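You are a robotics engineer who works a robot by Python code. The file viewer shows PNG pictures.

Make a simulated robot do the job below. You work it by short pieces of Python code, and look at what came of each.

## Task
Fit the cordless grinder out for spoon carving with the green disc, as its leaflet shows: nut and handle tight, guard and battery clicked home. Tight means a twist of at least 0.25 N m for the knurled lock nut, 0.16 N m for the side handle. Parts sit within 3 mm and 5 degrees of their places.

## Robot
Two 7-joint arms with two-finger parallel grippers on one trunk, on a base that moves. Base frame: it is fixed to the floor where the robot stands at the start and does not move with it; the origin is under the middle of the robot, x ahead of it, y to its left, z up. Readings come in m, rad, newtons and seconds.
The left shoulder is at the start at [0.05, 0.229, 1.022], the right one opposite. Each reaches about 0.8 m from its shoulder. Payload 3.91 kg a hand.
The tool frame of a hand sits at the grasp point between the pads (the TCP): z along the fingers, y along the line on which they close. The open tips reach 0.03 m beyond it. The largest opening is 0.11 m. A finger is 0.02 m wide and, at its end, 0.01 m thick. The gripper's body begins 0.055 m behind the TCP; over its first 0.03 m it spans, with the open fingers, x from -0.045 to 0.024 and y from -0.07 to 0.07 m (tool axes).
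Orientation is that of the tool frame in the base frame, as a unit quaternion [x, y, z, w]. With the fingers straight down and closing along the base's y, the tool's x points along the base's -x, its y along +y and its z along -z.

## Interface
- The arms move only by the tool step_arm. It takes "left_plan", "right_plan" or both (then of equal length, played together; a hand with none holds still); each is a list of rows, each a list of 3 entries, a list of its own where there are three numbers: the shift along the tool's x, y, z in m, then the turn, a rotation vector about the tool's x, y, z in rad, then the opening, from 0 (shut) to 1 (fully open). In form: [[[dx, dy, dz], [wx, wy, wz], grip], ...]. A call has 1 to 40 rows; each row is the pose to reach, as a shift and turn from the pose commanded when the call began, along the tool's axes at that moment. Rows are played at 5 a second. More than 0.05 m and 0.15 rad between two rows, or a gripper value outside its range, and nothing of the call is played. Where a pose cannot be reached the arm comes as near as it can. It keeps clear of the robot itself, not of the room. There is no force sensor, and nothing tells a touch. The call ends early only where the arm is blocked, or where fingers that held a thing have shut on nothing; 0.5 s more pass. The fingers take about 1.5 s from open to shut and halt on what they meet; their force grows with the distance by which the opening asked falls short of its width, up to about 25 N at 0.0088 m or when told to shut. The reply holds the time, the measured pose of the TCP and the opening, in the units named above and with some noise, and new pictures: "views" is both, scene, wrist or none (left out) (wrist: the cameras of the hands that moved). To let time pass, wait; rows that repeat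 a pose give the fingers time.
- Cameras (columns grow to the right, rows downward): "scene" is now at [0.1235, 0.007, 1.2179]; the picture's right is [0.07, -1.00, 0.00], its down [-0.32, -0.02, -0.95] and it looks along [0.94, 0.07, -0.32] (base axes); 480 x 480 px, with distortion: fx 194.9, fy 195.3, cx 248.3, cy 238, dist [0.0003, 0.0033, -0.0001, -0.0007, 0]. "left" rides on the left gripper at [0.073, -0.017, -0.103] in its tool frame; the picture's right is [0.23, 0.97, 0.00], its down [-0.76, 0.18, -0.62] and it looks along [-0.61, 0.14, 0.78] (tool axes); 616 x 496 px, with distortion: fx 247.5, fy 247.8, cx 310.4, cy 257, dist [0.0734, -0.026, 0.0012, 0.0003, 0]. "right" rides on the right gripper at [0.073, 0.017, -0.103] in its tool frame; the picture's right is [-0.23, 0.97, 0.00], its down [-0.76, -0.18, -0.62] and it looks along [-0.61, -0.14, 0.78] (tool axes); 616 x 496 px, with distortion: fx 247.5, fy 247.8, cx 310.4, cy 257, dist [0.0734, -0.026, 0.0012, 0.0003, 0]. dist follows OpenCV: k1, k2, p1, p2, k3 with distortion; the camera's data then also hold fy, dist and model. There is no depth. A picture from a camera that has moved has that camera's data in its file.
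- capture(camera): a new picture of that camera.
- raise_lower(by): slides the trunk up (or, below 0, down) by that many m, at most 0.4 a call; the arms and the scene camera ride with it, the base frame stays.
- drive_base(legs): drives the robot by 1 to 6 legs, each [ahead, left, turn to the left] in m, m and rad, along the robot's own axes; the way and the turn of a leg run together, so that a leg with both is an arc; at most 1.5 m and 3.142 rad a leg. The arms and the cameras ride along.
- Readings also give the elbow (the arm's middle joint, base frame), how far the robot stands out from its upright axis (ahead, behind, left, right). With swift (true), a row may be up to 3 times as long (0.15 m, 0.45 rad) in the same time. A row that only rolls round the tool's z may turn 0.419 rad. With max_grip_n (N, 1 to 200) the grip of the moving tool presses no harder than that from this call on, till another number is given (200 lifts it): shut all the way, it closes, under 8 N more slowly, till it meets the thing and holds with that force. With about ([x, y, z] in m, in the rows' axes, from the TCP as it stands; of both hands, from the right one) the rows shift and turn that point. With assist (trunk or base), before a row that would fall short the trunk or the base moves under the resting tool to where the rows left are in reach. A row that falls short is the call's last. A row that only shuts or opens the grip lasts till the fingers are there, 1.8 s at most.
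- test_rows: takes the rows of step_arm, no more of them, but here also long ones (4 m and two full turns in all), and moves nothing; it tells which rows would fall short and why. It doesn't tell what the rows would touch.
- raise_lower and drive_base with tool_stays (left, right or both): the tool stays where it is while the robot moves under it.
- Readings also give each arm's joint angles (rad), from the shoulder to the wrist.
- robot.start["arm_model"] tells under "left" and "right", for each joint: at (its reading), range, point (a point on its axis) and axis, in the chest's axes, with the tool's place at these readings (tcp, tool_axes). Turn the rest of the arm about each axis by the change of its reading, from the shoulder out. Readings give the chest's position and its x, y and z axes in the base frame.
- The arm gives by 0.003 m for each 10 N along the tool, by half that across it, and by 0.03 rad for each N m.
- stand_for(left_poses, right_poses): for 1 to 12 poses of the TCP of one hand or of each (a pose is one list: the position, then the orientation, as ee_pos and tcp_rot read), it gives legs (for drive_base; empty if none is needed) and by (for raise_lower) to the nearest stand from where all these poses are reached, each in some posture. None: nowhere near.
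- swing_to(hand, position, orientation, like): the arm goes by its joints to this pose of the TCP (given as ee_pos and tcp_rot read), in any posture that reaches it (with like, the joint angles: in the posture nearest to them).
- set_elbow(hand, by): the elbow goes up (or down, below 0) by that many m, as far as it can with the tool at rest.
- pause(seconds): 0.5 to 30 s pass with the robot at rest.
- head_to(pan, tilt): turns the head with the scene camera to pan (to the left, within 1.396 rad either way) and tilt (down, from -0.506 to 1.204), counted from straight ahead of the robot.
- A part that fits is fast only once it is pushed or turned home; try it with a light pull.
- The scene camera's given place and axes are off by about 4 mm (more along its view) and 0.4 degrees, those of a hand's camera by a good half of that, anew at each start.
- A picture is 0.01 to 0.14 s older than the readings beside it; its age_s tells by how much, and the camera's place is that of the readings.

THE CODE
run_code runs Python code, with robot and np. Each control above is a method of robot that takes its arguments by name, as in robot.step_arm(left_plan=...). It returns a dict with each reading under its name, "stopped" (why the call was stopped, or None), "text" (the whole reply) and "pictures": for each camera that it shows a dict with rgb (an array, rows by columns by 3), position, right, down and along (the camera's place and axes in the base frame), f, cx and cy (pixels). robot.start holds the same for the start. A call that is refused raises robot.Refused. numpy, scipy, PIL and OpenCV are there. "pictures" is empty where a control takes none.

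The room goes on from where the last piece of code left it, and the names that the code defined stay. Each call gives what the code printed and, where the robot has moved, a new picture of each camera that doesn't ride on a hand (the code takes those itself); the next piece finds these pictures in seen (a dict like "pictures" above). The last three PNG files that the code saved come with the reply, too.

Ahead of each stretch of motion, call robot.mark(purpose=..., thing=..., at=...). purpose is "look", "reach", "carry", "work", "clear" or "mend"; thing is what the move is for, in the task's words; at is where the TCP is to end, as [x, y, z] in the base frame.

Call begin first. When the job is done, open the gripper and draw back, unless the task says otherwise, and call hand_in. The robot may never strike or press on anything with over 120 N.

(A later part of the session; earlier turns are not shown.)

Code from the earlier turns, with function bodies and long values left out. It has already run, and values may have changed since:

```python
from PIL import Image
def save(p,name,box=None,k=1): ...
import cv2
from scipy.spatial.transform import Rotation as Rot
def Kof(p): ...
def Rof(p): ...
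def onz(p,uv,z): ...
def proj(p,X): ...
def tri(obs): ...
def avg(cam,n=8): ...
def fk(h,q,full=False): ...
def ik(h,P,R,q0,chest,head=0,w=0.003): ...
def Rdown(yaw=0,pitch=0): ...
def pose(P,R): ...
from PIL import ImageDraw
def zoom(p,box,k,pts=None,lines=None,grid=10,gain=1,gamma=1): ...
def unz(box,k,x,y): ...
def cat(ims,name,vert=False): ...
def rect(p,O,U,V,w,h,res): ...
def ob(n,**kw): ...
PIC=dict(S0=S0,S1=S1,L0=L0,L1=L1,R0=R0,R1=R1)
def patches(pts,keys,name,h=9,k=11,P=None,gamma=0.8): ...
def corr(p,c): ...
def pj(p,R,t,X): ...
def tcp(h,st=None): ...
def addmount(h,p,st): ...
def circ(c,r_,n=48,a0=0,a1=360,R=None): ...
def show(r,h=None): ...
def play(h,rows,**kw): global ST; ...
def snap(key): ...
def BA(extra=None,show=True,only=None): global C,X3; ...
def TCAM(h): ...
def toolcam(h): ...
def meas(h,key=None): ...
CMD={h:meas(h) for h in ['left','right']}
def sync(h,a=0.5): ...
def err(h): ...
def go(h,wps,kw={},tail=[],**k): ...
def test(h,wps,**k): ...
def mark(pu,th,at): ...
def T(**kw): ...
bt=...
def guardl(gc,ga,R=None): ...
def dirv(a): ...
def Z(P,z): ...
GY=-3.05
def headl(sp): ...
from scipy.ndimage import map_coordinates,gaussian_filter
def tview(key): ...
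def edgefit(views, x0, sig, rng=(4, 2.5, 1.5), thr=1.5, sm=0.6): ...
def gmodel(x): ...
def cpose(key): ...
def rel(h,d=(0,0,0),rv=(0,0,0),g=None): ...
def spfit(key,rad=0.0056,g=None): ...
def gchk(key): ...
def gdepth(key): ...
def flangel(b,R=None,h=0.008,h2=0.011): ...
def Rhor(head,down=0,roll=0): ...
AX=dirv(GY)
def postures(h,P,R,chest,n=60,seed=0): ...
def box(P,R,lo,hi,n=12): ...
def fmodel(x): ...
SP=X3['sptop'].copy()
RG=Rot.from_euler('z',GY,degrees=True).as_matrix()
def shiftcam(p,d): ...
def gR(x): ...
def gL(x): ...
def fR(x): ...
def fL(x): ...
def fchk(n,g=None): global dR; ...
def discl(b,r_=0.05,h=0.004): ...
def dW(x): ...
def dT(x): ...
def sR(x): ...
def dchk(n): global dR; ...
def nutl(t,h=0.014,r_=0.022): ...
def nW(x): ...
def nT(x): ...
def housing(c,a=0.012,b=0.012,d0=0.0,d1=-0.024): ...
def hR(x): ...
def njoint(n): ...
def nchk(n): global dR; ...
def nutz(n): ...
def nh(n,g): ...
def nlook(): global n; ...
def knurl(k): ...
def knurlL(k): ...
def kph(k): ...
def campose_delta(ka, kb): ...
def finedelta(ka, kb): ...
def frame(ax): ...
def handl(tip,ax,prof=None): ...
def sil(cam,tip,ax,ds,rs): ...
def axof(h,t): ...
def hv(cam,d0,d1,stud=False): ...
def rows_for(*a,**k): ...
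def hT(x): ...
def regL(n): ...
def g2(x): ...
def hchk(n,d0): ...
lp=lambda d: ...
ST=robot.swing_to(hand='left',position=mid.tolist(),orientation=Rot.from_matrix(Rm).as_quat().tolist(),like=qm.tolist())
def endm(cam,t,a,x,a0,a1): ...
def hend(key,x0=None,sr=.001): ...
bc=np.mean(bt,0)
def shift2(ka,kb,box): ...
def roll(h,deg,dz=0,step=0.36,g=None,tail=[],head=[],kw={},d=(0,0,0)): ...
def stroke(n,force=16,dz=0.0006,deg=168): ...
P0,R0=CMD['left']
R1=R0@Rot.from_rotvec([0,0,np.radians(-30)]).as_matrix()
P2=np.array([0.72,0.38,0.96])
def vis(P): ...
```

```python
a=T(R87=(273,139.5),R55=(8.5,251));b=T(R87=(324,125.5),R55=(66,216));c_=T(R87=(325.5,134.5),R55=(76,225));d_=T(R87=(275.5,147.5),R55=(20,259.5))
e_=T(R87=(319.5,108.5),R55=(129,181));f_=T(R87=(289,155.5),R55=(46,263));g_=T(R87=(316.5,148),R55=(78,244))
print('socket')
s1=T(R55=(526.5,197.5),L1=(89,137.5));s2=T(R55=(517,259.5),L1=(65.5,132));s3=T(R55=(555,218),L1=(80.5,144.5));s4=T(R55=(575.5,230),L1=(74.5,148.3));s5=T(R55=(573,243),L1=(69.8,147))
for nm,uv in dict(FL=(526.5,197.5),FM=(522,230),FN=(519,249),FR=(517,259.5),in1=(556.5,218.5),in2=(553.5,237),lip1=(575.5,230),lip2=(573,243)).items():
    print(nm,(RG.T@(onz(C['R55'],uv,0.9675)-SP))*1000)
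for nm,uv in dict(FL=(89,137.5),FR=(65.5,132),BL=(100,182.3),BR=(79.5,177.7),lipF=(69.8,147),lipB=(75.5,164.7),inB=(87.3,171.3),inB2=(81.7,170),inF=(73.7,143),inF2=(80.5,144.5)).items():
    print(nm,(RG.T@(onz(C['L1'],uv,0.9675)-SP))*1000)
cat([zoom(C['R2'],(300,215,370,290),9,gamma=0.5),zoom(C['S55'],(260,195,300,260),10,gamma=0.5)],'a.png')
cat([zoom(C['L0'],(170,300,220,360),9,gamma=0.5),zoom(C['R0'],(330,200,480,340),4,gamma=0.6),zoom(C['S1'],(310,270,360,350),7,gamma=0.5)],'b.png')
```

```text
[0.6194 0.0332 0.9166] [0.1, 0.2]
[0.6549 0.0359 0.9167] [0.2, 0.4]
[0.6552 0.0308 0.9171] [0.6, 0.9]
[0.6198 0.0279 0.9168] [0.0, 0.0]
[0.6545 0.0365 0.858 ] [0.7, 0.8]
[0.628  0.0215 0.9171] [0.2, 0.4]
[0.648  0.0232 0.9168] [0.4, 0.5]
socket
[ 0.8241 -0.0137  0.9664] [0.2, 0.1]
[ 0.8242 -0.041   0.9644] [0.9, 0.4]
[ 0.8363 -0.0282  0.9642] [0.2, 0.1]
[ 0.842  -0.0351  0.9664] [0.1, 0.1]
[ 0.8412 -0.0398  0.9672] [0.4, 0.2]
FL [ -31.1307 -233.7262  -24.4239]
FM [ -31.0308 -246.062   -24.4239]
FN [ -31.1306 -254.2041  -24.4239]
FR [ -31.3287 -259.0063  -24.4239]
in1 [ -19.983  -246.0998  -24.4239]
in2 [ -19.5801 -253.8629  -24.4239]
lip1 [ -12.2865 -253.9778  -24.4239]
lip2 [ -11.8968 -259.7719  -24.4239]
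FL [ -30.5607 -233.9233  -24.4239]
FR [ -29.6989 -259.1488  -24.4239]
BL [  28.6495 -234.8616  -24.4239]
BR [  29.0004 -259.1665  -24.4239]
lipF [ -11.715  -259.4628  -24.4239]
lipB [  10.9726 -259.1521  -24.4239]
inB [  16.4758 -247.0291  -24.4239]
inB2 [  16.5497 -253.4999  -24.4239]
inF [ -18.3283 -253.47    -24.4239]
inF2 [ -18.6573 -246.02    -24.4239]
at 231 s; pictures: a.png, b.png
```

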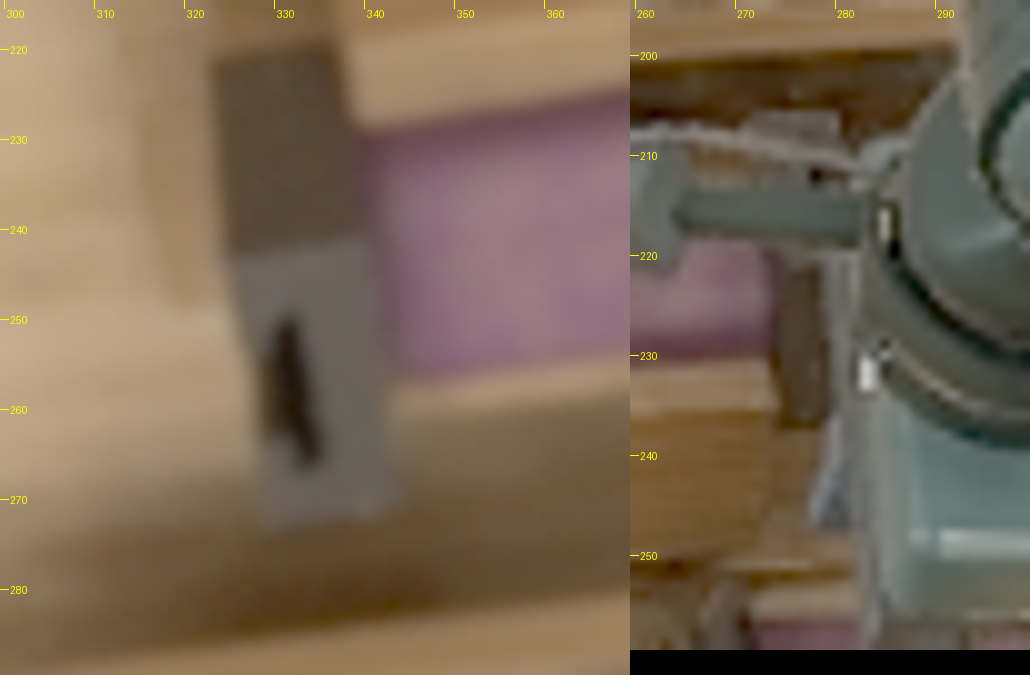

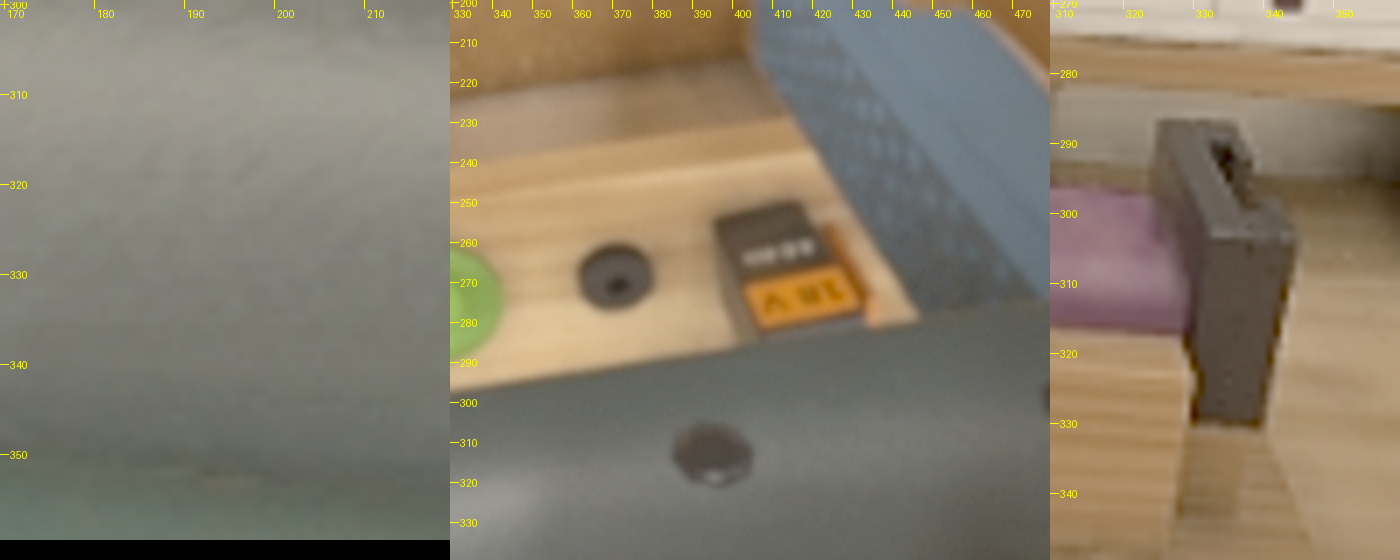

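```python
def seg(a,b,n=14,m=0.1):
    t=np.linspace(m,1-m,n)[:,None];return np.array(a)*(1-t)+np.array(b)*t
# battery frame: origin at rail head's outer face, bottom middle; x across, y outward (to the grinder), z up
def batt(P,R,hw=0.0178,L=0.059,th=0.0053,nk=0.012,bw=0.033,bd=0.046,top=0.080,which='top'):
    S=[seg((-hw,0,0),(hw,0,0)),seg((-hw,0,L),(hw,0,L)),seg((hw,0,0),(hw,0,L))]
    if which=='top':
        S+=[seg((-hw,0,0),(-hw,0,L)),seg((-hw,-th,L),(-0.01,-th,L),4,.25),seg((hw,-th,L),(0.01,-th,L),4,.25),seg((-0.01,-nk,L),(0.01,-nk,L),8,.15),
            seg((-hw,0,L),(-hw,-th,L),3,.3),seg((hw,0,L),(hw,-th,L),3,.3),
            seg((-bw,-nk-.004,top-.002),(-bw,-nk-bd+.004,top-.002)),seg((bw,-nk-.004,top-.002),(bw,-nk-bd+.004,top-.002)),seg((-bw+.004,-nk-bd+.0006,top-.0012),(bw-.004,-nk-bd+.0006,top-.0012))]
    else:
        S+=[seg((hw,-th,0),(hw,-th,L)),seg((hw,0,0),(hw,-th,0),4,.25),seg((-hw,0,L),(-hw,-th,L),4,.25),seg((-hw,-th,L),(-0.01,-th,L),4,.25),seg((-0.01,-nk,L),(0.01,-nk,L),8,.15),
            seg((-bw+.0009,-nk-.022,top-.0009),(-bw+.0009,-nk-bd+.004,top-.0009)),seg((-bw+.004,-nk-bd+.0003,top-.0018),(-0.005,-nk-bd+.0003,top-.0018))]
    return [P+s@R.T for s in S]
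Rz=lambda d:Rot.from_euler('z',d,degrees=True).as_matrix()
fb=lambda w:(lambda x:batt(x[:3],Rz(x[3]),*x[4:11],which=w))
xb=edgefit([(C['R87'],fb('top')),(C['R55'],fb('side'))],[0.637,0.035,0.858,4.0,0.0178,0.059,0.0053,0.012,0.033,0.046,0.080],[.003,.003,.002,2,.001,.002,.001,.001,.002,.002,.003],sm=0.8)
cat([zoom(C['R87'],(245,100,375,245),6,gamma=0.7,lines=[np.concatenate(fb('top')(xb))]),zoom(C['R55'],(0,170,220,380),4,gamma=0.7,lines=[np.concatenate(fb('side')(xb))])],'a.png')
bcen=xb[:3]+Rz(xb[3])@[0,-xb[7]-xb[9]/2,xb[10]];print(bcen,cpose('R87'),CMD['right'])
# socket bottom
print(T(R55=(421,197),S1=(339,330.3)),T(R55=(421,197),L1=(102,120.3)))
```

```text
fit [0.6371 0.0343 0.8582 4.0664 0.018  0.0587 0.005  0.012  0.0345 0.0488 0.0821] sd [0.0001 0.0001 0.0004 0.1693 0.0001 0.0005 0.0001 0.0001 0.0003 0.0009 0.0014] n 191 of 224 med 0.18
Traceback (most recent call last):
  File "code114", line 18, in <module>
    bcen=xb[:3]+Rz(xb[3])@[0,-xb[7]-xb[9]/2,xb[10]];print(bcen,cpose('R87'),CMD['right'])
                                                               ~~~~~^^^^^^^
  File "code22", line 36, in cpose
    h='left' if key[0]=='L' else 'right';tc=TCAM(h);R=Rof(C[key])@Rof(tc).T;return C[key]['position']-R@tc['position'],R
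                                            ~~~~^^^
  File "code14", line 41, in TCAM
    def TCAM(h): return corr(toolcam(h),CAL[h[0].upper()])
                             ~~~~~~~^^^
  File "code15", line 5, in toolcam
    q=dict(L1 if h=='left' else R1);q['position']=MOUNT[h][0];q['right'],q['down'],q['along']=MOUNT[h][1].T;return q
ValueError: dictionary update sequence element #0 has length 3; 2 is required
at 231 s; pictures: a.png
```

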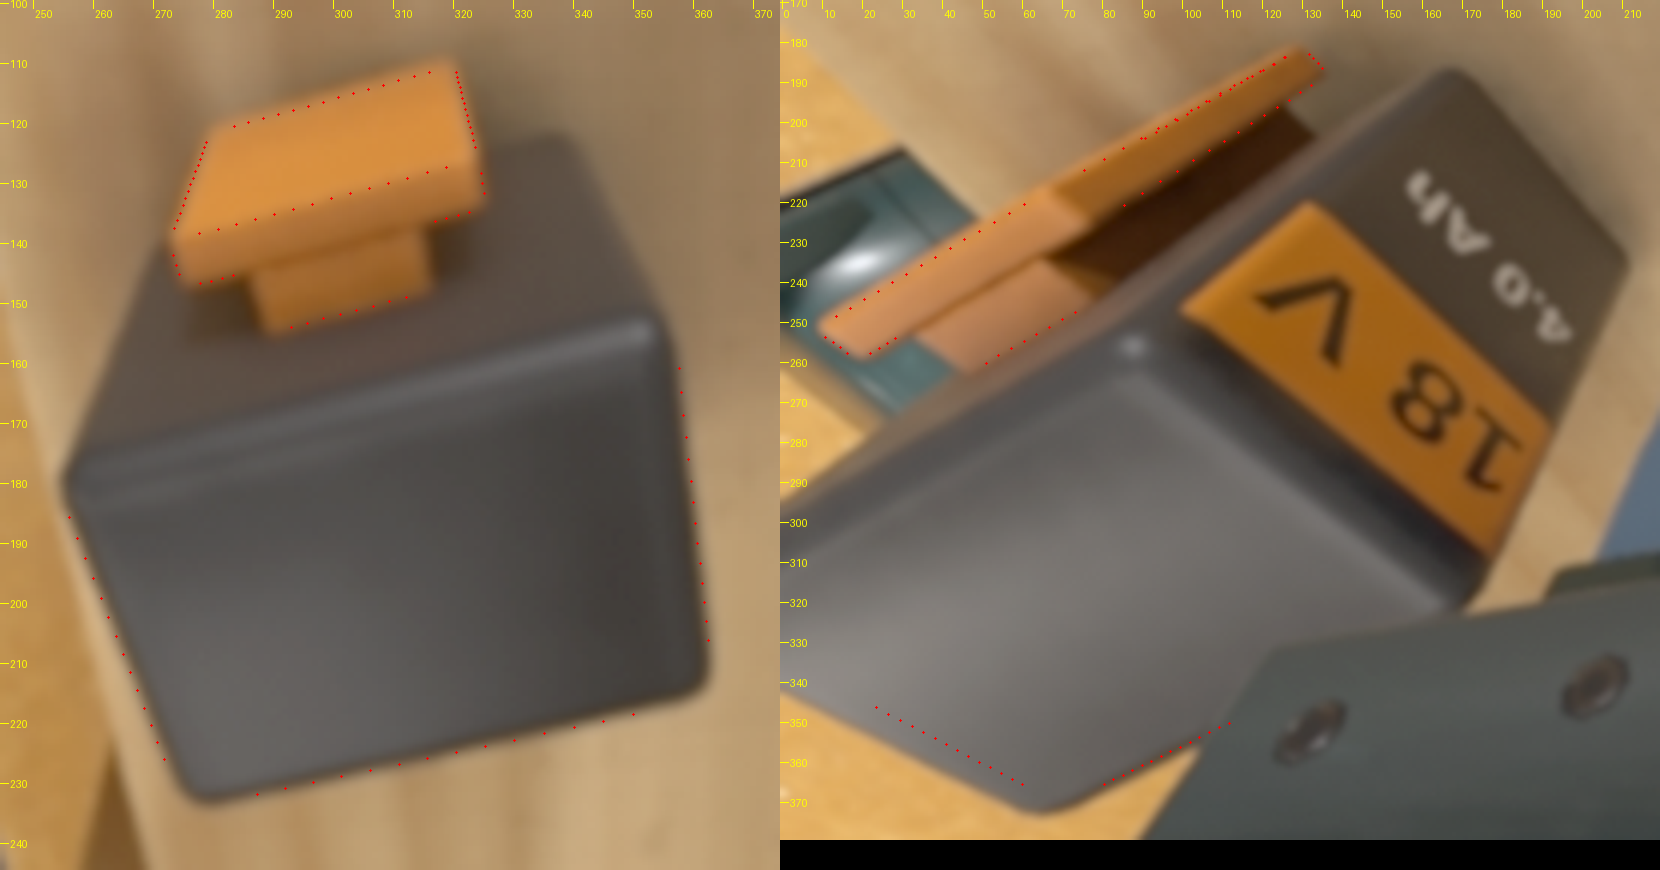

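```python
R1=PIC['R1'];R0=PIC['R0']
print(bcen,cpose('R87'),CMD['right'])
print(T(R55=(421,197),S1=(339,330.3)),T(R55=(421,197),L1=(102,120.3)))
# slot: target for the rail head's outer face, at socket top
SL=SP+RG@np.array([-0.0008,-0.2472,0]);SL[2]=0.9672;print(SL)
Pg=np.array([0.641,-0.002,0.921]);Rb=Rdown(-86.0);Rs=Rdown(GY-90)
Ps=SL+RG@[0,-0.0365,0.063];print(Ps)
test('right',[(Pg,Rb,None),(Z(Pg,1.0),None,None),(Ps+[-0.08,-0.01,0.03],Rs,None),(Ps+[0,0,0.02],Rs,None),(Ps-[0,0,0.09],Rs,None)],v=0.049,w=0.149)
print(ST['right']['joints'] if 'right' in ST else [k for k in ST])
```

```text
[ 0.6397 -0.002   0.9403] (array([ 0.6389, -0.0015,  0.9998]), array([[-0.063 ,  0.998 ,  0.0101],
       [ 0.998 ,  0.063 , -0.0002],
       [-0.0008,  0.0101, -0.9999]])) (array([ 0.6417, -0.0018,  1.    ]), array([[-0.0628,  0.998 , -0.    ],
       [ 0.998 ,  0.0628,  0.    ],
       [ 0.    ,  0.    , -1.    ]]))
[ 0.8185 -0.0339  0.9038] [0.4, 0.1]
[ 0.8232 -0.0397  0.8946] [1.8, 0.8]
[ 0.8185 -0.0339  0.9038] [ 0.8232 -0.0397  0.8946]
[ 0.8526 -0.0278  0.9672]
[ 0.8507 -0.0642  1.0302]
13 rows: every row is in reach
['stopped', 'text', 'clock', 'left_ee_pos', 'left_tcp_rot', 'left_opening', 'left_joint angles', 'left_elbow', 'right_ee_pos', 'right_tcp_rot', 'right_opening', 'right_joint angles', 'right_elbow', "left joints allow a turn about the tool's z of", 'trunk travel left (down, up)', 'robot x, y, heading', 'stands out', 'chest position', 'chest axes', 'head pan, tilt', 'pictures', 'err']
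at 231 s; pictures: scene
```

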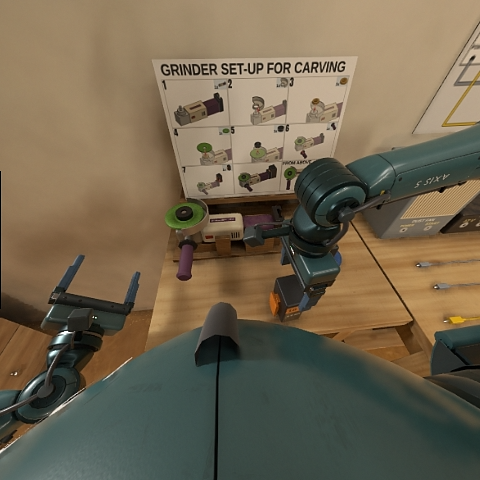

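```python
Pg=np.array([0.6412,-0.002,0.921])
mark('reach','battery',Pg)
r=go('right',[(Pg,Rb,0.8)],v=0.03)
snap('R88');print(cpose('R88'))
xb2=edgefit([(C['R88'],fb('top'))],xb,[.003,.003,.0003,2,.0001,.001,.0001,.0001,.001,.002,.002],sm=0.8)
zoom(C['R88'],(200,110,440,310),5,gamma=0.7,lines=[np.concatenate(fb('top')(xb2))]).save('a.png')
Pc,Rc=cpose('R88');print(Rc.T@(xb2[:3]+Rz(xb2[3])@[0,-0.0365,0.05]-Pc))
```

```text
stopped: None t 232.0 chest [0.3588, 0.1279, 1.1697]
right [ 0.6409 -0.0005  0.9194] ypr [-85.87  -0.25   0.23] open 0.0878 q [1.676, 0.7, -1.925, 2.393, -1.733, 1.321, 0.045] elb [0.654, -0.2892, 1.1896]
  meas-cmd mm [-0.7  1.6 -1. ] mrad [-2.1 -5.9  3.6]
(array([ 0.6403, -0.0002,  0.9205]), array([[-0.0745,  0.9972,  0.0074],
       [ 0.9972,  0.0745, -0.0001],
       [-0.0007,  0.0074, -1.    ]]))
fit [0.6381 0.0348 0.8582 4.5121 0.0176 0.0611 0.0049 0.0119 0.0334 0.0493 0.0858] sd [0.0001 0.0001 0.0003 0.1889 0.0001 0.0003 0.0001 0.0001 0.0003 0.0008 0.0007] n 104 of 120 med 0.1
[-0.0014  0.0005  0.0123]
at 232 s; pictures: scene, a.png
```

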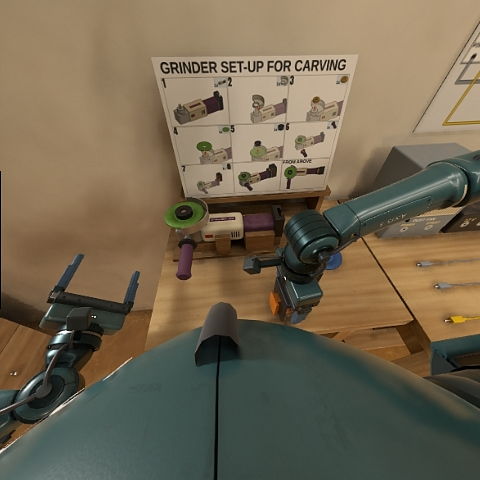

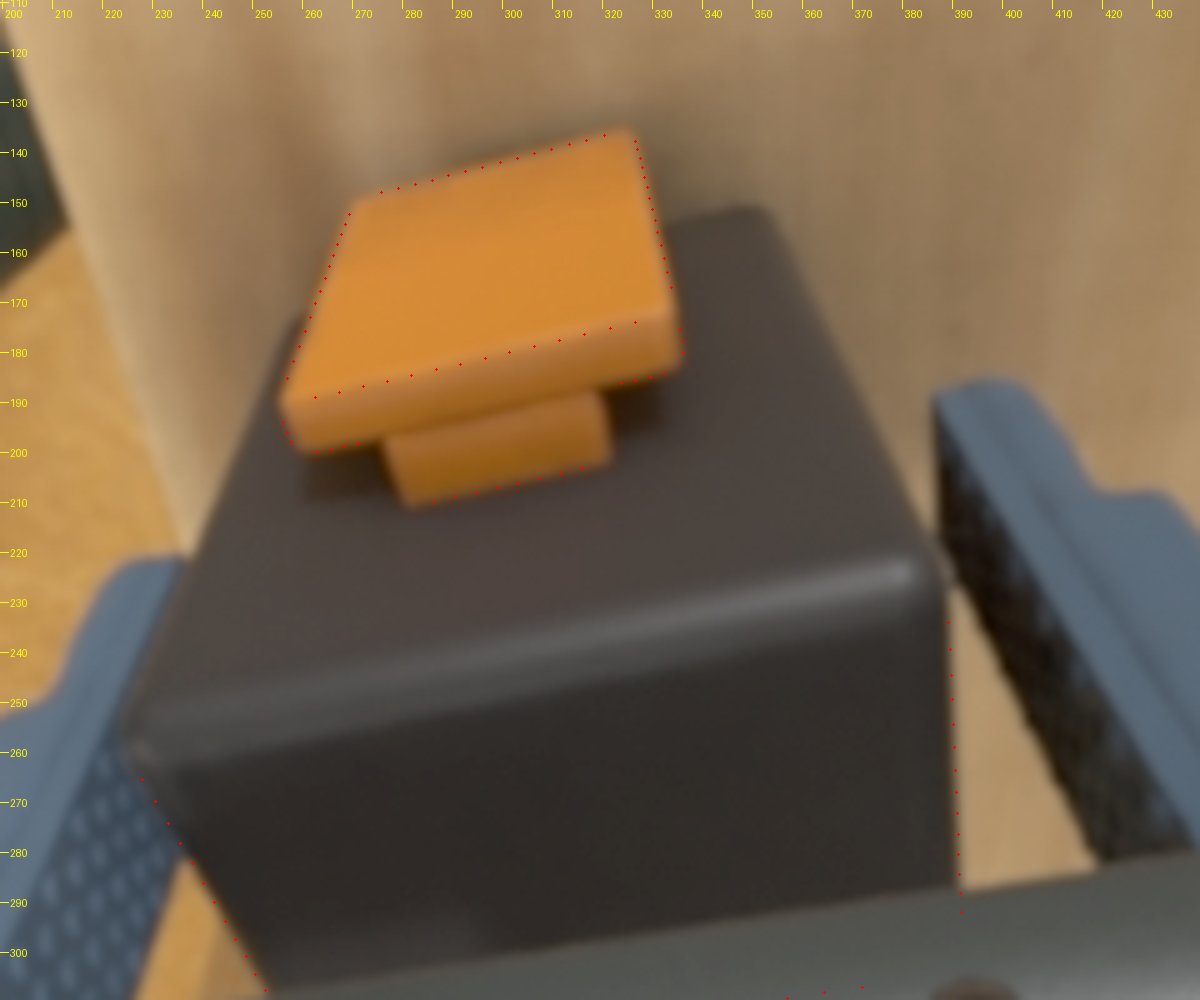

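```python
mark('reach','battery',Pg)
r=go('right',[],tail=[0.0],kw=dict(max_grip_n=7))
r=go('right',[],tail=[0.0],kw=dict(max_grip_n=200))
snap('R89');print(cpose('R89'))
print(shift2('R88','R89',(250,128,345,215)))
zoom(C['R89'],(200,110,440,310),5,gamma=0.7).save('a.png')
```

```text
stopped: None t 233.8 chest [0.3589, 0.1279, 1.1697]
right [ 0.6411 -0.0006  0.9194] ypr [-85.87  -0.25   0.23] open 0.07 q [1.676, 0.7, -1.923, 2.391, -1.731, 1.321, 0.042] elb [0.654, -0.2892, 1.1896]
  meas-cmd mm [-0.4  1.5 -1. ] mrad [-2.  -4.9  3.9]
stopped: None t 234.5 chest [0.3588, 0.1279, 1.1697]
right [ 0.6411 -0.0006  0.9194] ypr [-85.87  -0.25   0.07] open 0.0701 q [1.676, 0.7, -1.923, 2.389, -1.73, 1.321, 0.04] elb [0.654, -0.2892, 1.1896]
  meas-cmd mm [ 0.1  1.7 -1. ] mrad [-2.7 -2.1  3.6]
(array([0.6416, 0.0001, 0.9205]), array([[-0.0745,  0.9972,  0.0027],
       [ 0.9972,  0.0745, -0.0013],
       [-0.0015,  0.0026, -1.    ]]))
[-0.2612 -0.1176]
at 235 s; pictures: scene, a.png
```

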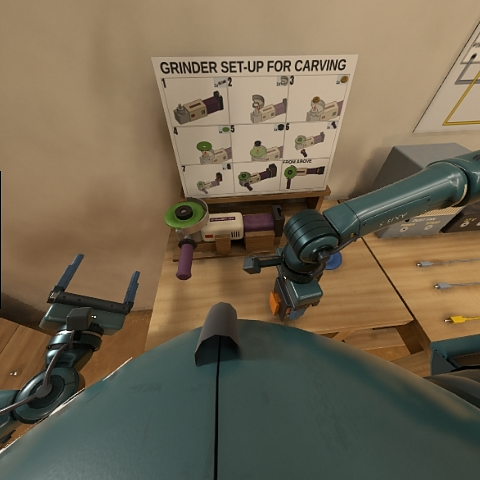

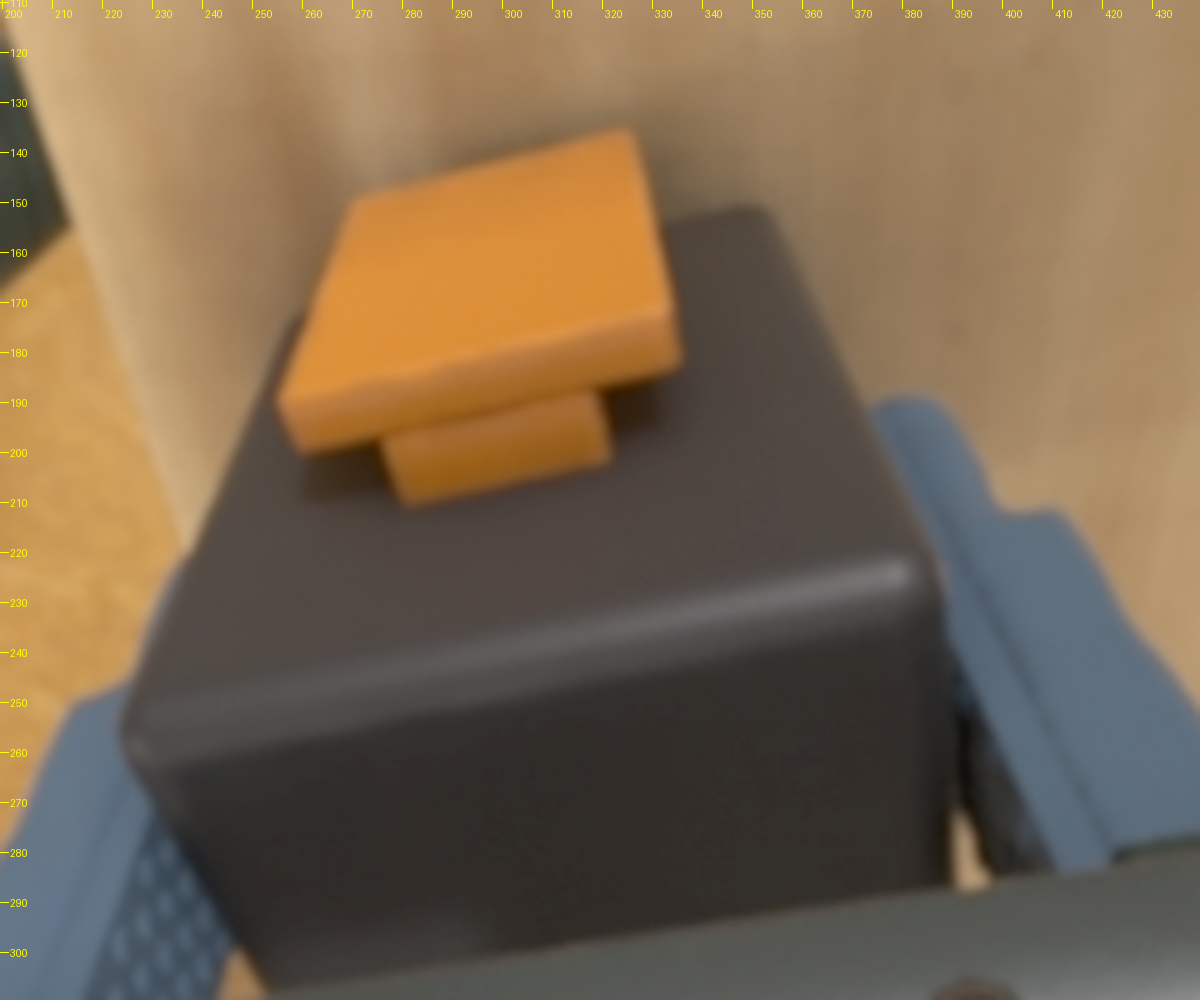

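```python
RBT=np.array([[0,1,0],[1,0,0],[0,0,-1.]])  # battery axes in tool frame
def railc(P,R,hw=0.018,L=0.06):
    return batt(P,R,hw,L,0.005,0.012)[:9]
ft=lambda x:railc(x[:3],Rot.from_rotvec(np.radians(x[3:6])).as_matrix()@RBT,x[6],x[7])
xt=edgefit([(tview('R89'),ft)],[0.035,0,0.0625,0,0,0,0.018,0.06],[.003,.002,.001,.3,.3,.5,.0003,.001],sm=0.8)
Ph=SL+RG@[0,-xt[0]-0.003,xt[2]+0.02]+[0.001,0.001,0];print(Ph)
mark('carry','battery',Ph)
r=go('right',[(Pg+[0.003,-0.002,0.04],None,None),((0.765,-0.05,1.052),Rs,None),(Ph,Rs,None)],v=0.035)
snap('R90');snap('S90');print(cpose('R90'))
print(shift2('R89','R90',(262,160,335,215)))
zoom(C['R90'],(200,70,420,260),5.5,gamma=0.6).save('a.png')
zoom(C['S90'],(230,130,350,260),8,gamma=0.7).save('b.png')
```

```text
fit [ 0.0351 -0.0001  0.0627  0.1616  0.5167 -0.1821  0.0178  0.06  ] sd [0.0002 0.0001 0.0008 0.181  0.2337 0.2464 0.0001 0.0007] n 78 of 78 med 0.11
[ 0.8516 -0.0648  1.0499]
stopped: None t 237.9 chest [0.3592, 0.1283, 1.1721]
right [ 0.848  -0.0646  1.0528] ypr [-92.75  -0.08   0.08] open 0.0701 q [1.857, 0.695, -1.747, 1.628, -1.354, 1.567, -0.62] elb [0.643, -0.2867, 1.2397]
  meas-cmd mm [-3.2  0.8  2.8] mrad [-1.  -1.6  4.8]
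(array([ 0.8487, -0.0634,  1.0526]), array([[ 0.0488,  0.9988,  0.0017],
       [ 0.9988, -0.0488, -0.0005],
       [-0.0004,  0.0018, -1.    ]]))
[0.2506 0.4475]
at 238 s; pictures: scene, a.png, b.png
```

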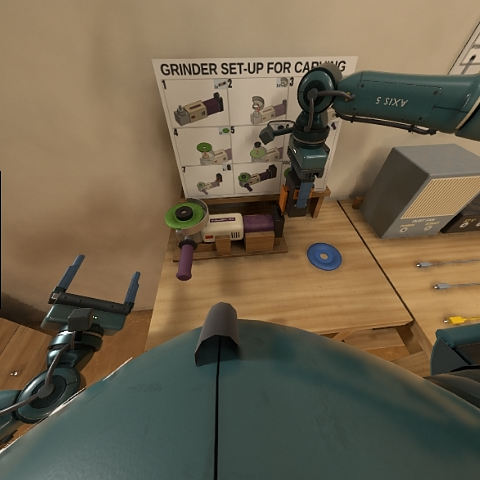

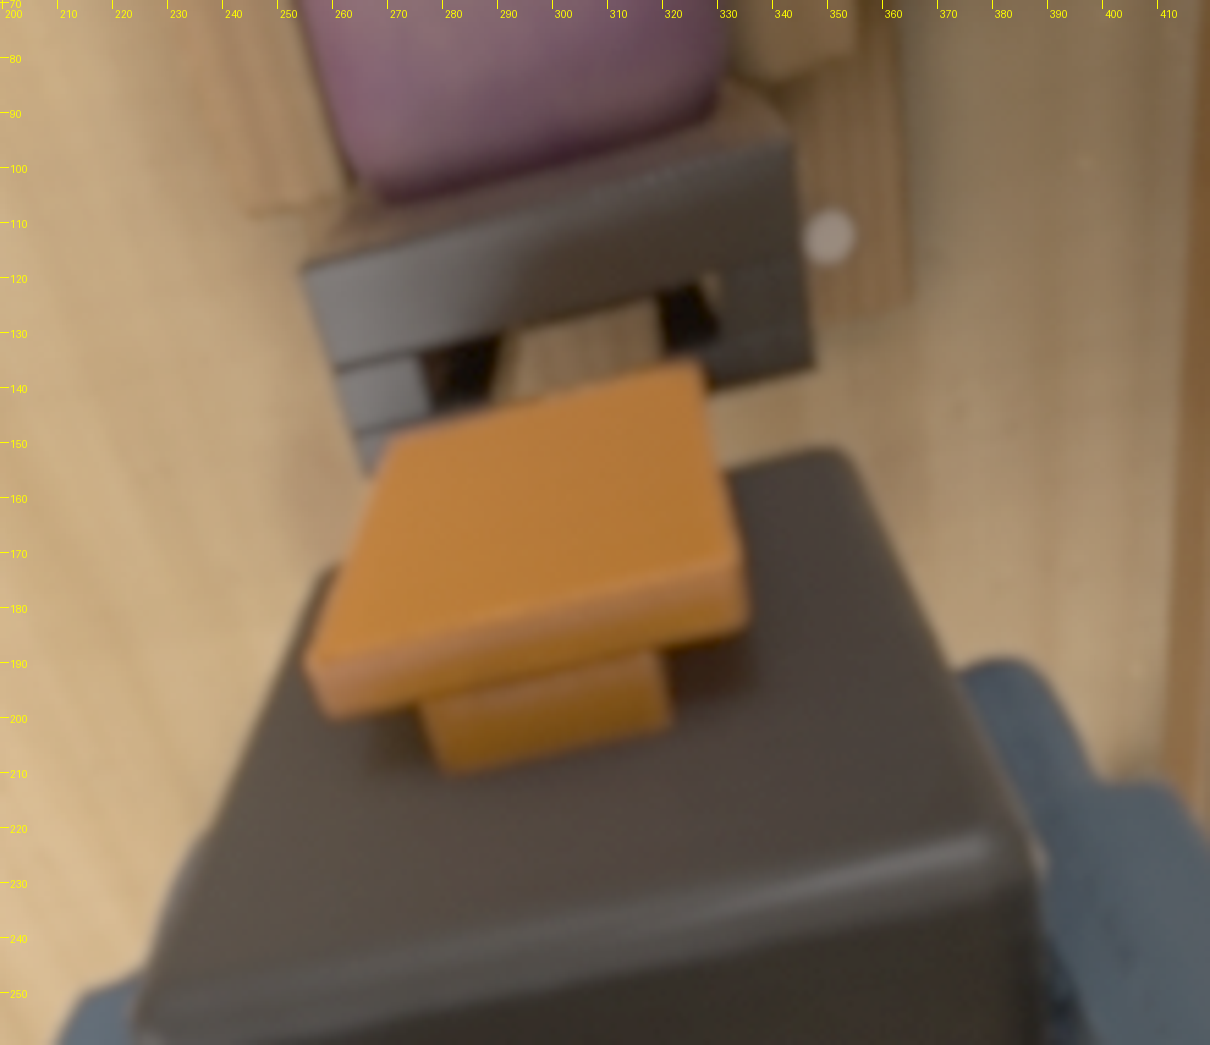

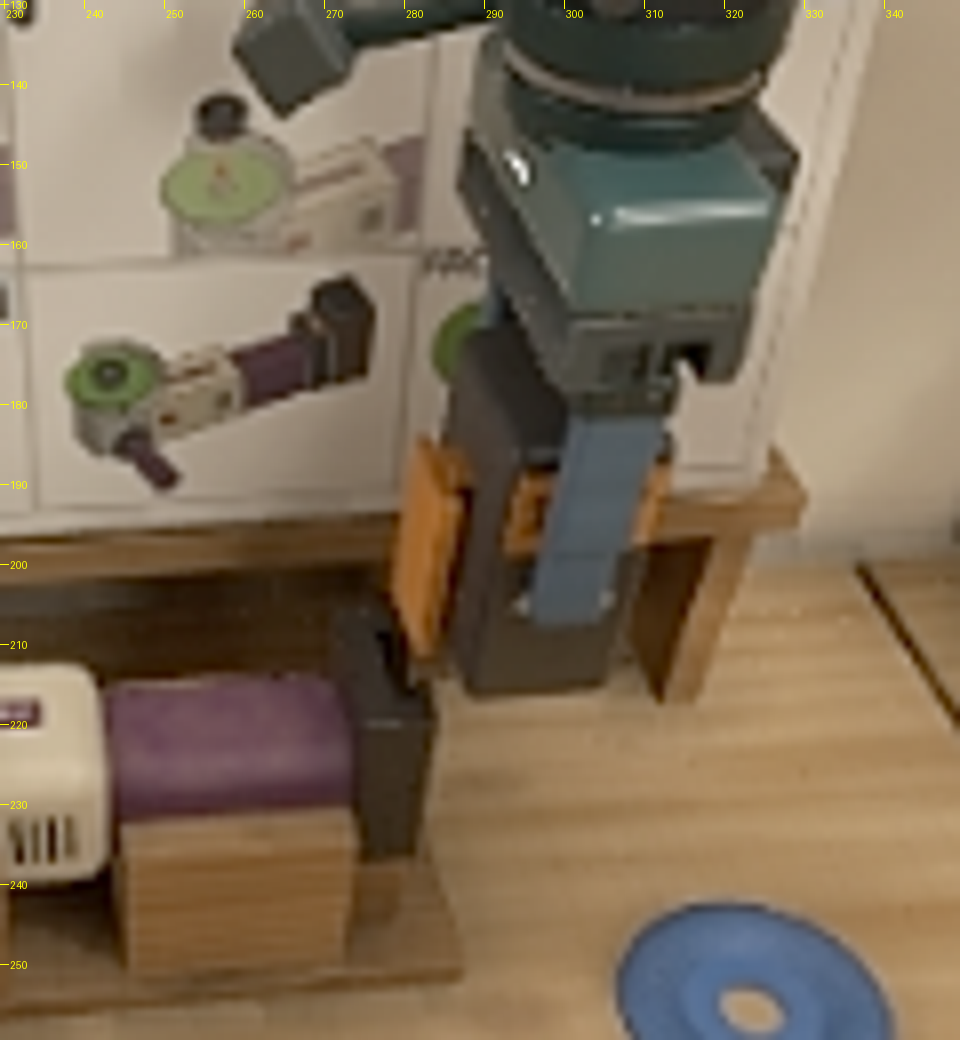

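```python
def sock(P,R,W=0.03,pl=0.012,sw=0.0192,lo=0.0125,slot=True):
    S=[seg((-W,pl,0),(W,pl,0),20,.05),seg((-W,pl,0),(-W,-lo,0),10),seg((W,pl,0),(W,-lo,0),10)]
    if slot: S+=[seg((-sw,0,0),(sw,0,0),16,.06),seg((-sw,0,0),(-sw,-0.007,0),4,.25),seg((sw,-lo,0),(W,-lo,0),6,.15)]
    return [P+s@R.T for s in S]
def sfit(key,x0,slot=True,zs=0.001):
    fs=lambda x:sock(x[:3],Rz(x[3])@RBT,*x[4:8],slot=slot)
    xs=edgefit([(tview(key),fs)],x0,[.004,.004,zs,1,.0002,.0003,.0005,.001],sm=0.8,rng=(5,2.5,1.5))
    xr=edgefit([(tview(key),ft)],xt,[.002,.002,.0003,.3,.5,.3,.00005,.0002],sm=0.8,rng=(2,1.5))
    zoom(tview(key),(225,85,385,220),7,gamma=0.6,lines=[np.concatenate(fs(xs)),np.concatenate(ft(xr))]).save('a.png')
    print('slot face - rail face (tool mm)',(xs[:3]-xr[:3])*1000,'yaw',xs[3]-xr[5]);return xs,xr
Pc,Rc=cpose('R90');x0=np.r_[Rc.T@(SL+RG@[0,0.0012,0]-Pc),0.3,0.03,0.012,0.0192,0.0125];print(x0)
xs,xr=sfit('R90',x0)
print(Pc+Rc@xs[:3])
```

```text
[0.0371 0.002  0.0854 0.3    0.03   0.012  0.0192 0.0125]
fit [0.0375 0.0026 0.0857 0.0577 0.03   0.012  0.0188 0.0122] sd [0.0002 0.0001 0.0009 0.3054 0.0001 0.0001 0.0002 0.0002] n 59 of 66 med 0.12
fit [ 0.0352  0.      0.0631 -0.0281  0.779  -0.1554  0.0177  0.06  ] sd [0.0002 0.0002 0.0005 0.1882 0.1503 0.197  0.0001 0.0002] n 78 of 78 med 0.19
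slot face - rail face (tool mm) [ 2.2411  2.6028 22.6267] yaw 0.21313131397415067
[ 0.8533 -0.0262  0.9669]
at 238 s; pictures: a.png
```

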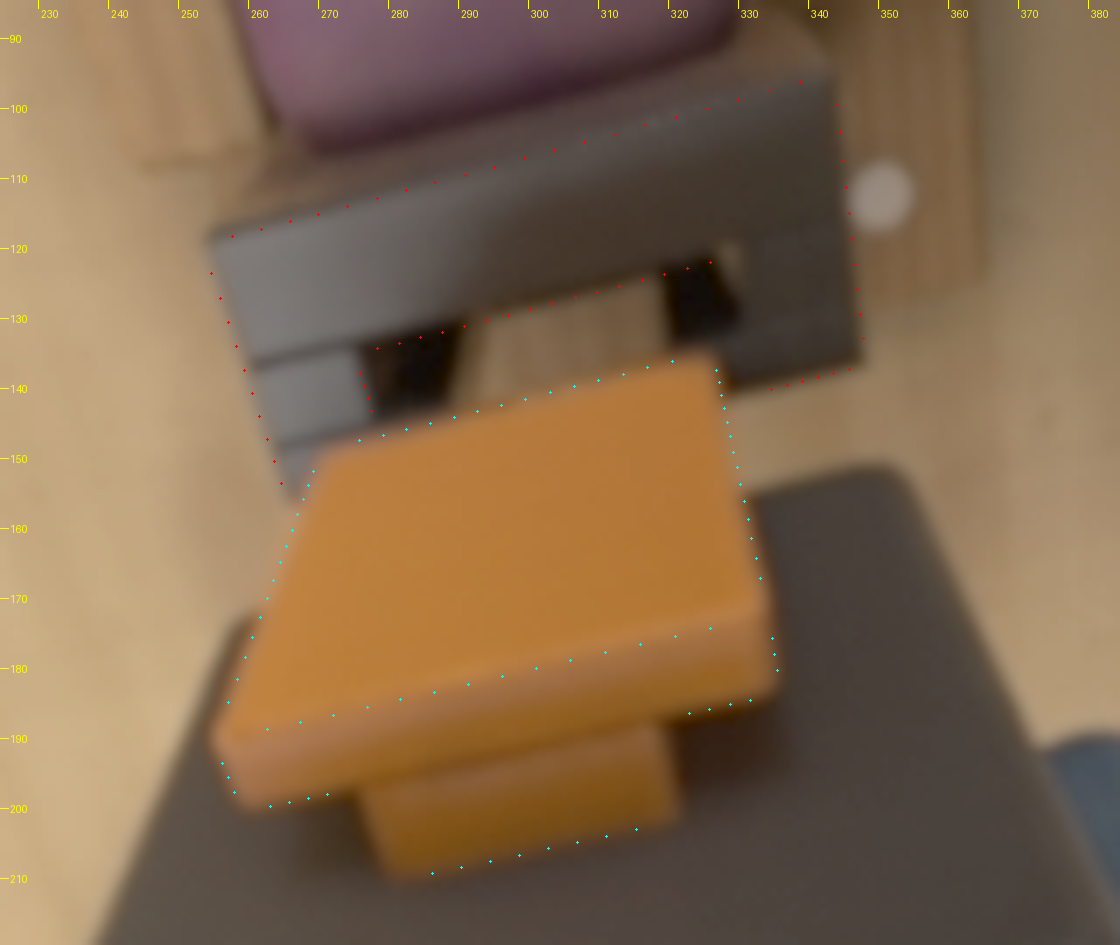

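```python
wp=rel('right',(0.001,-0.0003,-0.016))
mark('carry','battery',wp[0])
r=go('right',[wp],v=0.01)
snap('R91');print(cpose('R91'))
SLf=Pc+Rc@xs[:3]
def chk(key,slot=True,zs=0.0007):
    Pk,Rk=cpose(key);x0=np.r_[Rk.T@(SLf-Pk),0.1,0.03,0.012,0.019,0.0122];print('prior',x0[:3]);return sfit(key,x0,slot,zs)
xs1,xr1=chk('R91')
```

```text
stopped: None t 238.9 chest [0.3591, 0.1282, 1.1722]
right [ 0.8492 -0.0645  1.036 ] ypr [-92.75   0.     0.16] open 0.0701 q [1.827, 0.695, -1.758, 1.632, -1.379, 1.538, -0.616] elb [0.6496, -0.2866, 1.2295]
  meas-cmd mm [-3.   1.   1.9] mrad [ 0.3 -1.9  5. ]
(array([ 0.8498, -0.0637,  1.0356]), array([[ 0.0483,  0.9988,  0.0011],
       [ 0.9988, -0.0483,  0.0006],
       [ 0.0007,  0.001 , -1.    ]]))
prior [0.0376 0.0016 0.0688]
fit [0.038  0.0014 0.069  0.6065 0.0299 0.0107 0.0188 0.0128] sd [0.0002 0.0001 0.0007 0.2477 0.0001 0.0001 0.0002 0.0002] n 64 of 66 med 0.12
fit [ 0.0352  0.0001  0.0628 -0.0637  0.6645 -0.0947  0.0178  0.0599] sd [0.0001 0.0001 0.0003 0.188  0.1254 0.2067 0.     0.0002] n 77 of 78 med 0.18
slot face - rail face (tool mm) [2.7716 1.3568 6.187 ] yaw 0.7011993954204965
at 239 s; pictures: scene, a.png
```

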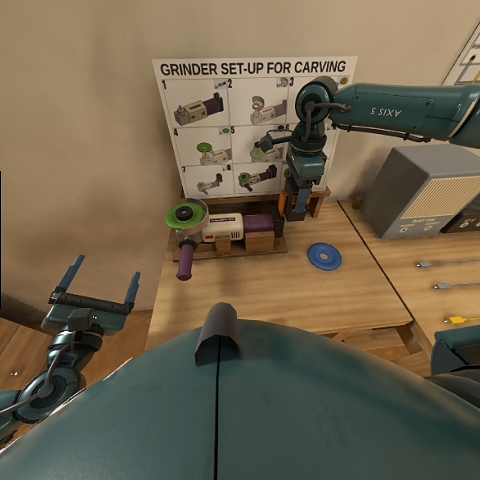

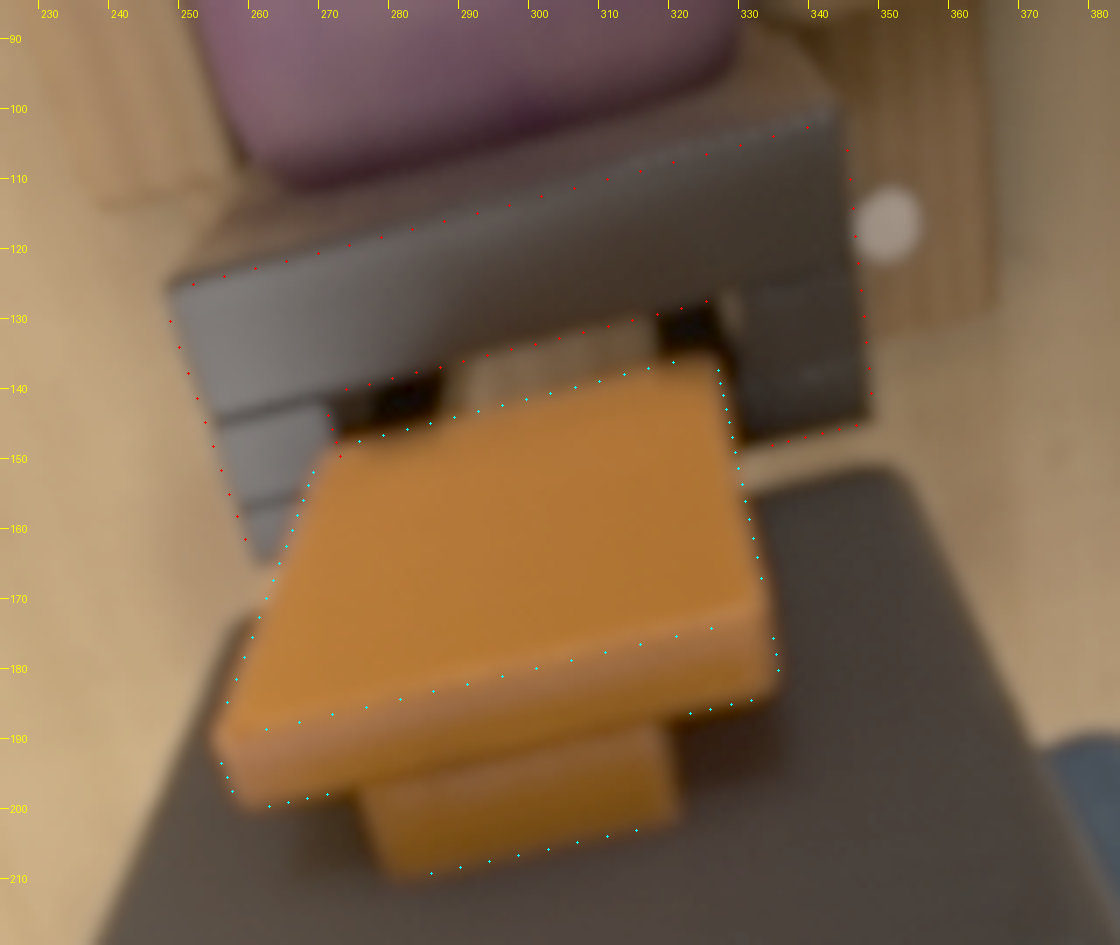

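```python
wp=rel('right',(0.0015,0.0017,-0.003))
mark('carry','battery',wp[0])
r=go('right',[wp],v=0.004)
snap('R92');print(cpose('R92'))
xs1,xr1=chk('R92')
print(shift2('R91','R92',(235,85,370,127)))
```

```text
stopped: None t 239.5 chest [0.3593, 0.1282, 1.1721]
right [ 0.8518 -0.062   1.0318] ypr [-92.75  -0.08   0.08] open 0.0701 q [1.817, 0.684, -1.759, 1.623, -1.382, 1.531, -0.618] elb [0.6507, -0.2865, 1.2312]
  meas-cmd mm [-2.8  1.8  1.1] mrad [-1.3 -0.6  5. ]
(array([ 0.8508, -0.0612,  1.0322]), array([[ 0.0483,  0.9988, -0.0001],
       [ 0.9988, -0.0483, -0.0012],
       [-0.0012, -0.0001, -1.    ]]))
prior [0.0352 0.0009 0.0652]
fit [ 0.0347 -0.0008  0.0652 -0.9241  0.03    0.0121  0.0191  0.0134] sd [0.0002 0.0001 0.0006 0.2422 0.0001 0.0001 0.0003 0.0002] n 57 of 66 med 0.22
fit [ 0.0353  0.0001  0.0627  0.0023  0.7108 -0.196   0.0178  0.06  ] sd [0.0002 0.0001 0.0003 0.1894 0.1685 0.2001 0.     0.0002] n 75 of 78 med 0.19
slot face - rail face (tool mm) [-0.6166 -0.8481  2.5104] yaw -0.7280966927128228
[-1.6685  5.571 ]
at 240 s; pictures: scene, a.png
```

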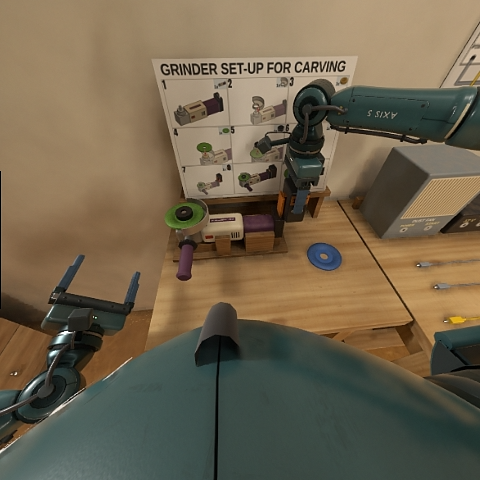

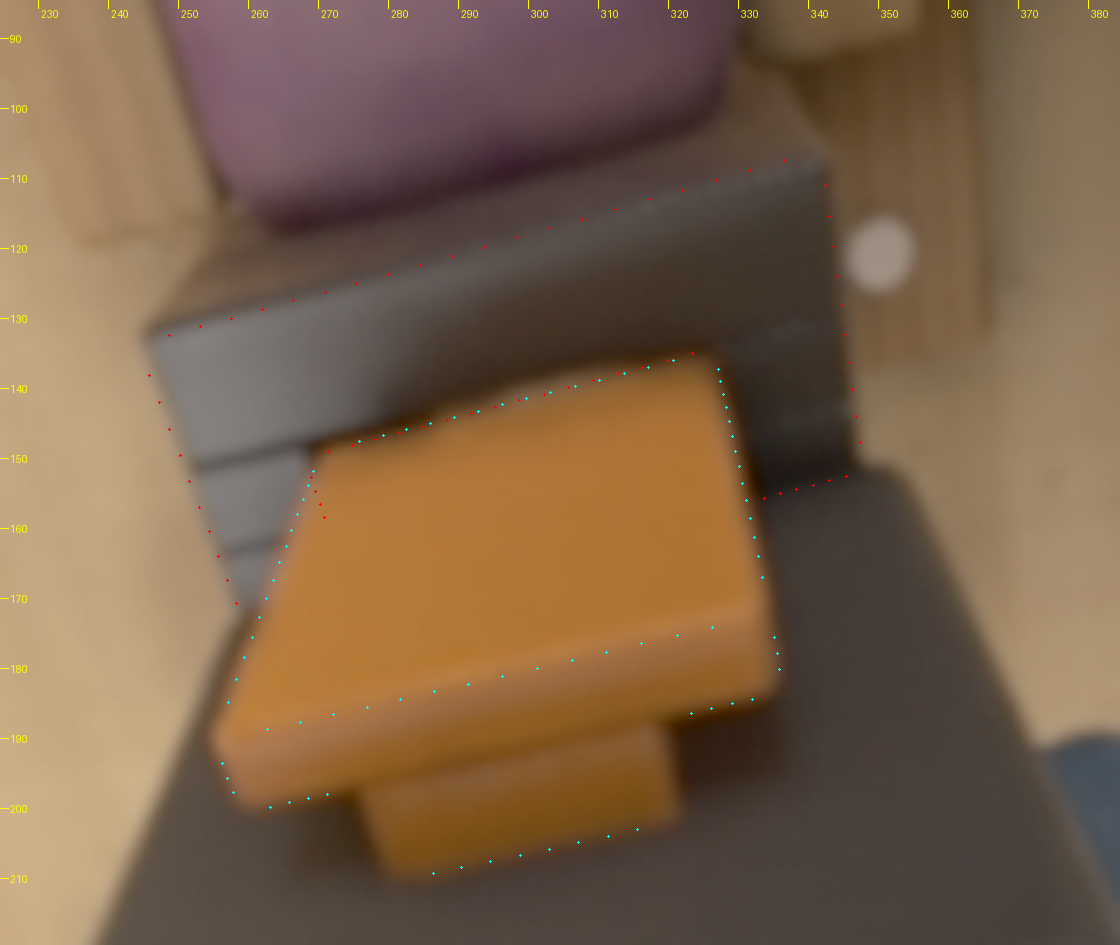

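```python
def prof(key,z,y0,y1,xs_=np.arange(0.018,0.056,0.0001)):
    cam=tview(key);g=cam['rgb'].astype(float).mean(2);o=0
    for y in np.linspace(y0,y1,12):
        uv=proj(cam,np.c_[xs_,np.full_like(xs_,y),np.full_like(xs_,z)]);o=o+map_coordinates(g,[uv[:,1],uv[:,0]],order=3)
    return xs_,o/12
def rect(key,z,k=16):
    cam=tview(key);X,Y=np.meshgrid(np.arange(0.056,0.014,-0.001/k),np.arange(-0.038,0.038,0.001/k),indexing='ij')
    uv=proj(cam,np.c_[X.ravel(),Y.ravel(),np.full(X.size,z)]).astype(np.float32)
    im=cv2.remap((255*(cam['rgb']/255.)**0.55).astype(np.uint8),uv[:,0].reshape(X.shape),uv[:,1].reshape(X.shape),cv2.INTER_CUBIC)
    im=Image.fromarray(im);d=ImageDraw.Draw(im);Tt=lambda x,y:((y+0.038)*1000*k,(0.056-x)*1000*k)
    x0=0.03525;pts=[(x0,-.018),(x0,.018),(x0-.005,.018),(x0-.005,.01),(x0-.012,.01),(x0-.012,.035),(x0-.012,-.035),(x0-.012,-.01),(x0-.005,-.01),(x0-.005,-.018),(x0,-.018)]
    d.line([Tt(*p) for p in pts],fill='cyan');return im
from scipy.signal import argrelmin
for key,z,yc in (('R90',0.0857,0.0026),('R91',0.069,0.0014),('R92',0.0652,-0.0008)):
    x_,p_=prof(key,z,yc-0.028,yc-0.0235);print(key,x_[argrelmin(p_,order=15)[0]]*1000)
cat([rect('R91',0.069),rect('R92',0.0652)],'a.png',vert=True)
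```

```text
R90 [18.3 31.  38.7 45.5 50.1 55.5]
R91 [19.2 30.5 38.1 45.4 49.6 55.7]
R92 [22.4 28.1 35.6 43.4 47.2 54. ]
at 240 s; pictures: a.png
```

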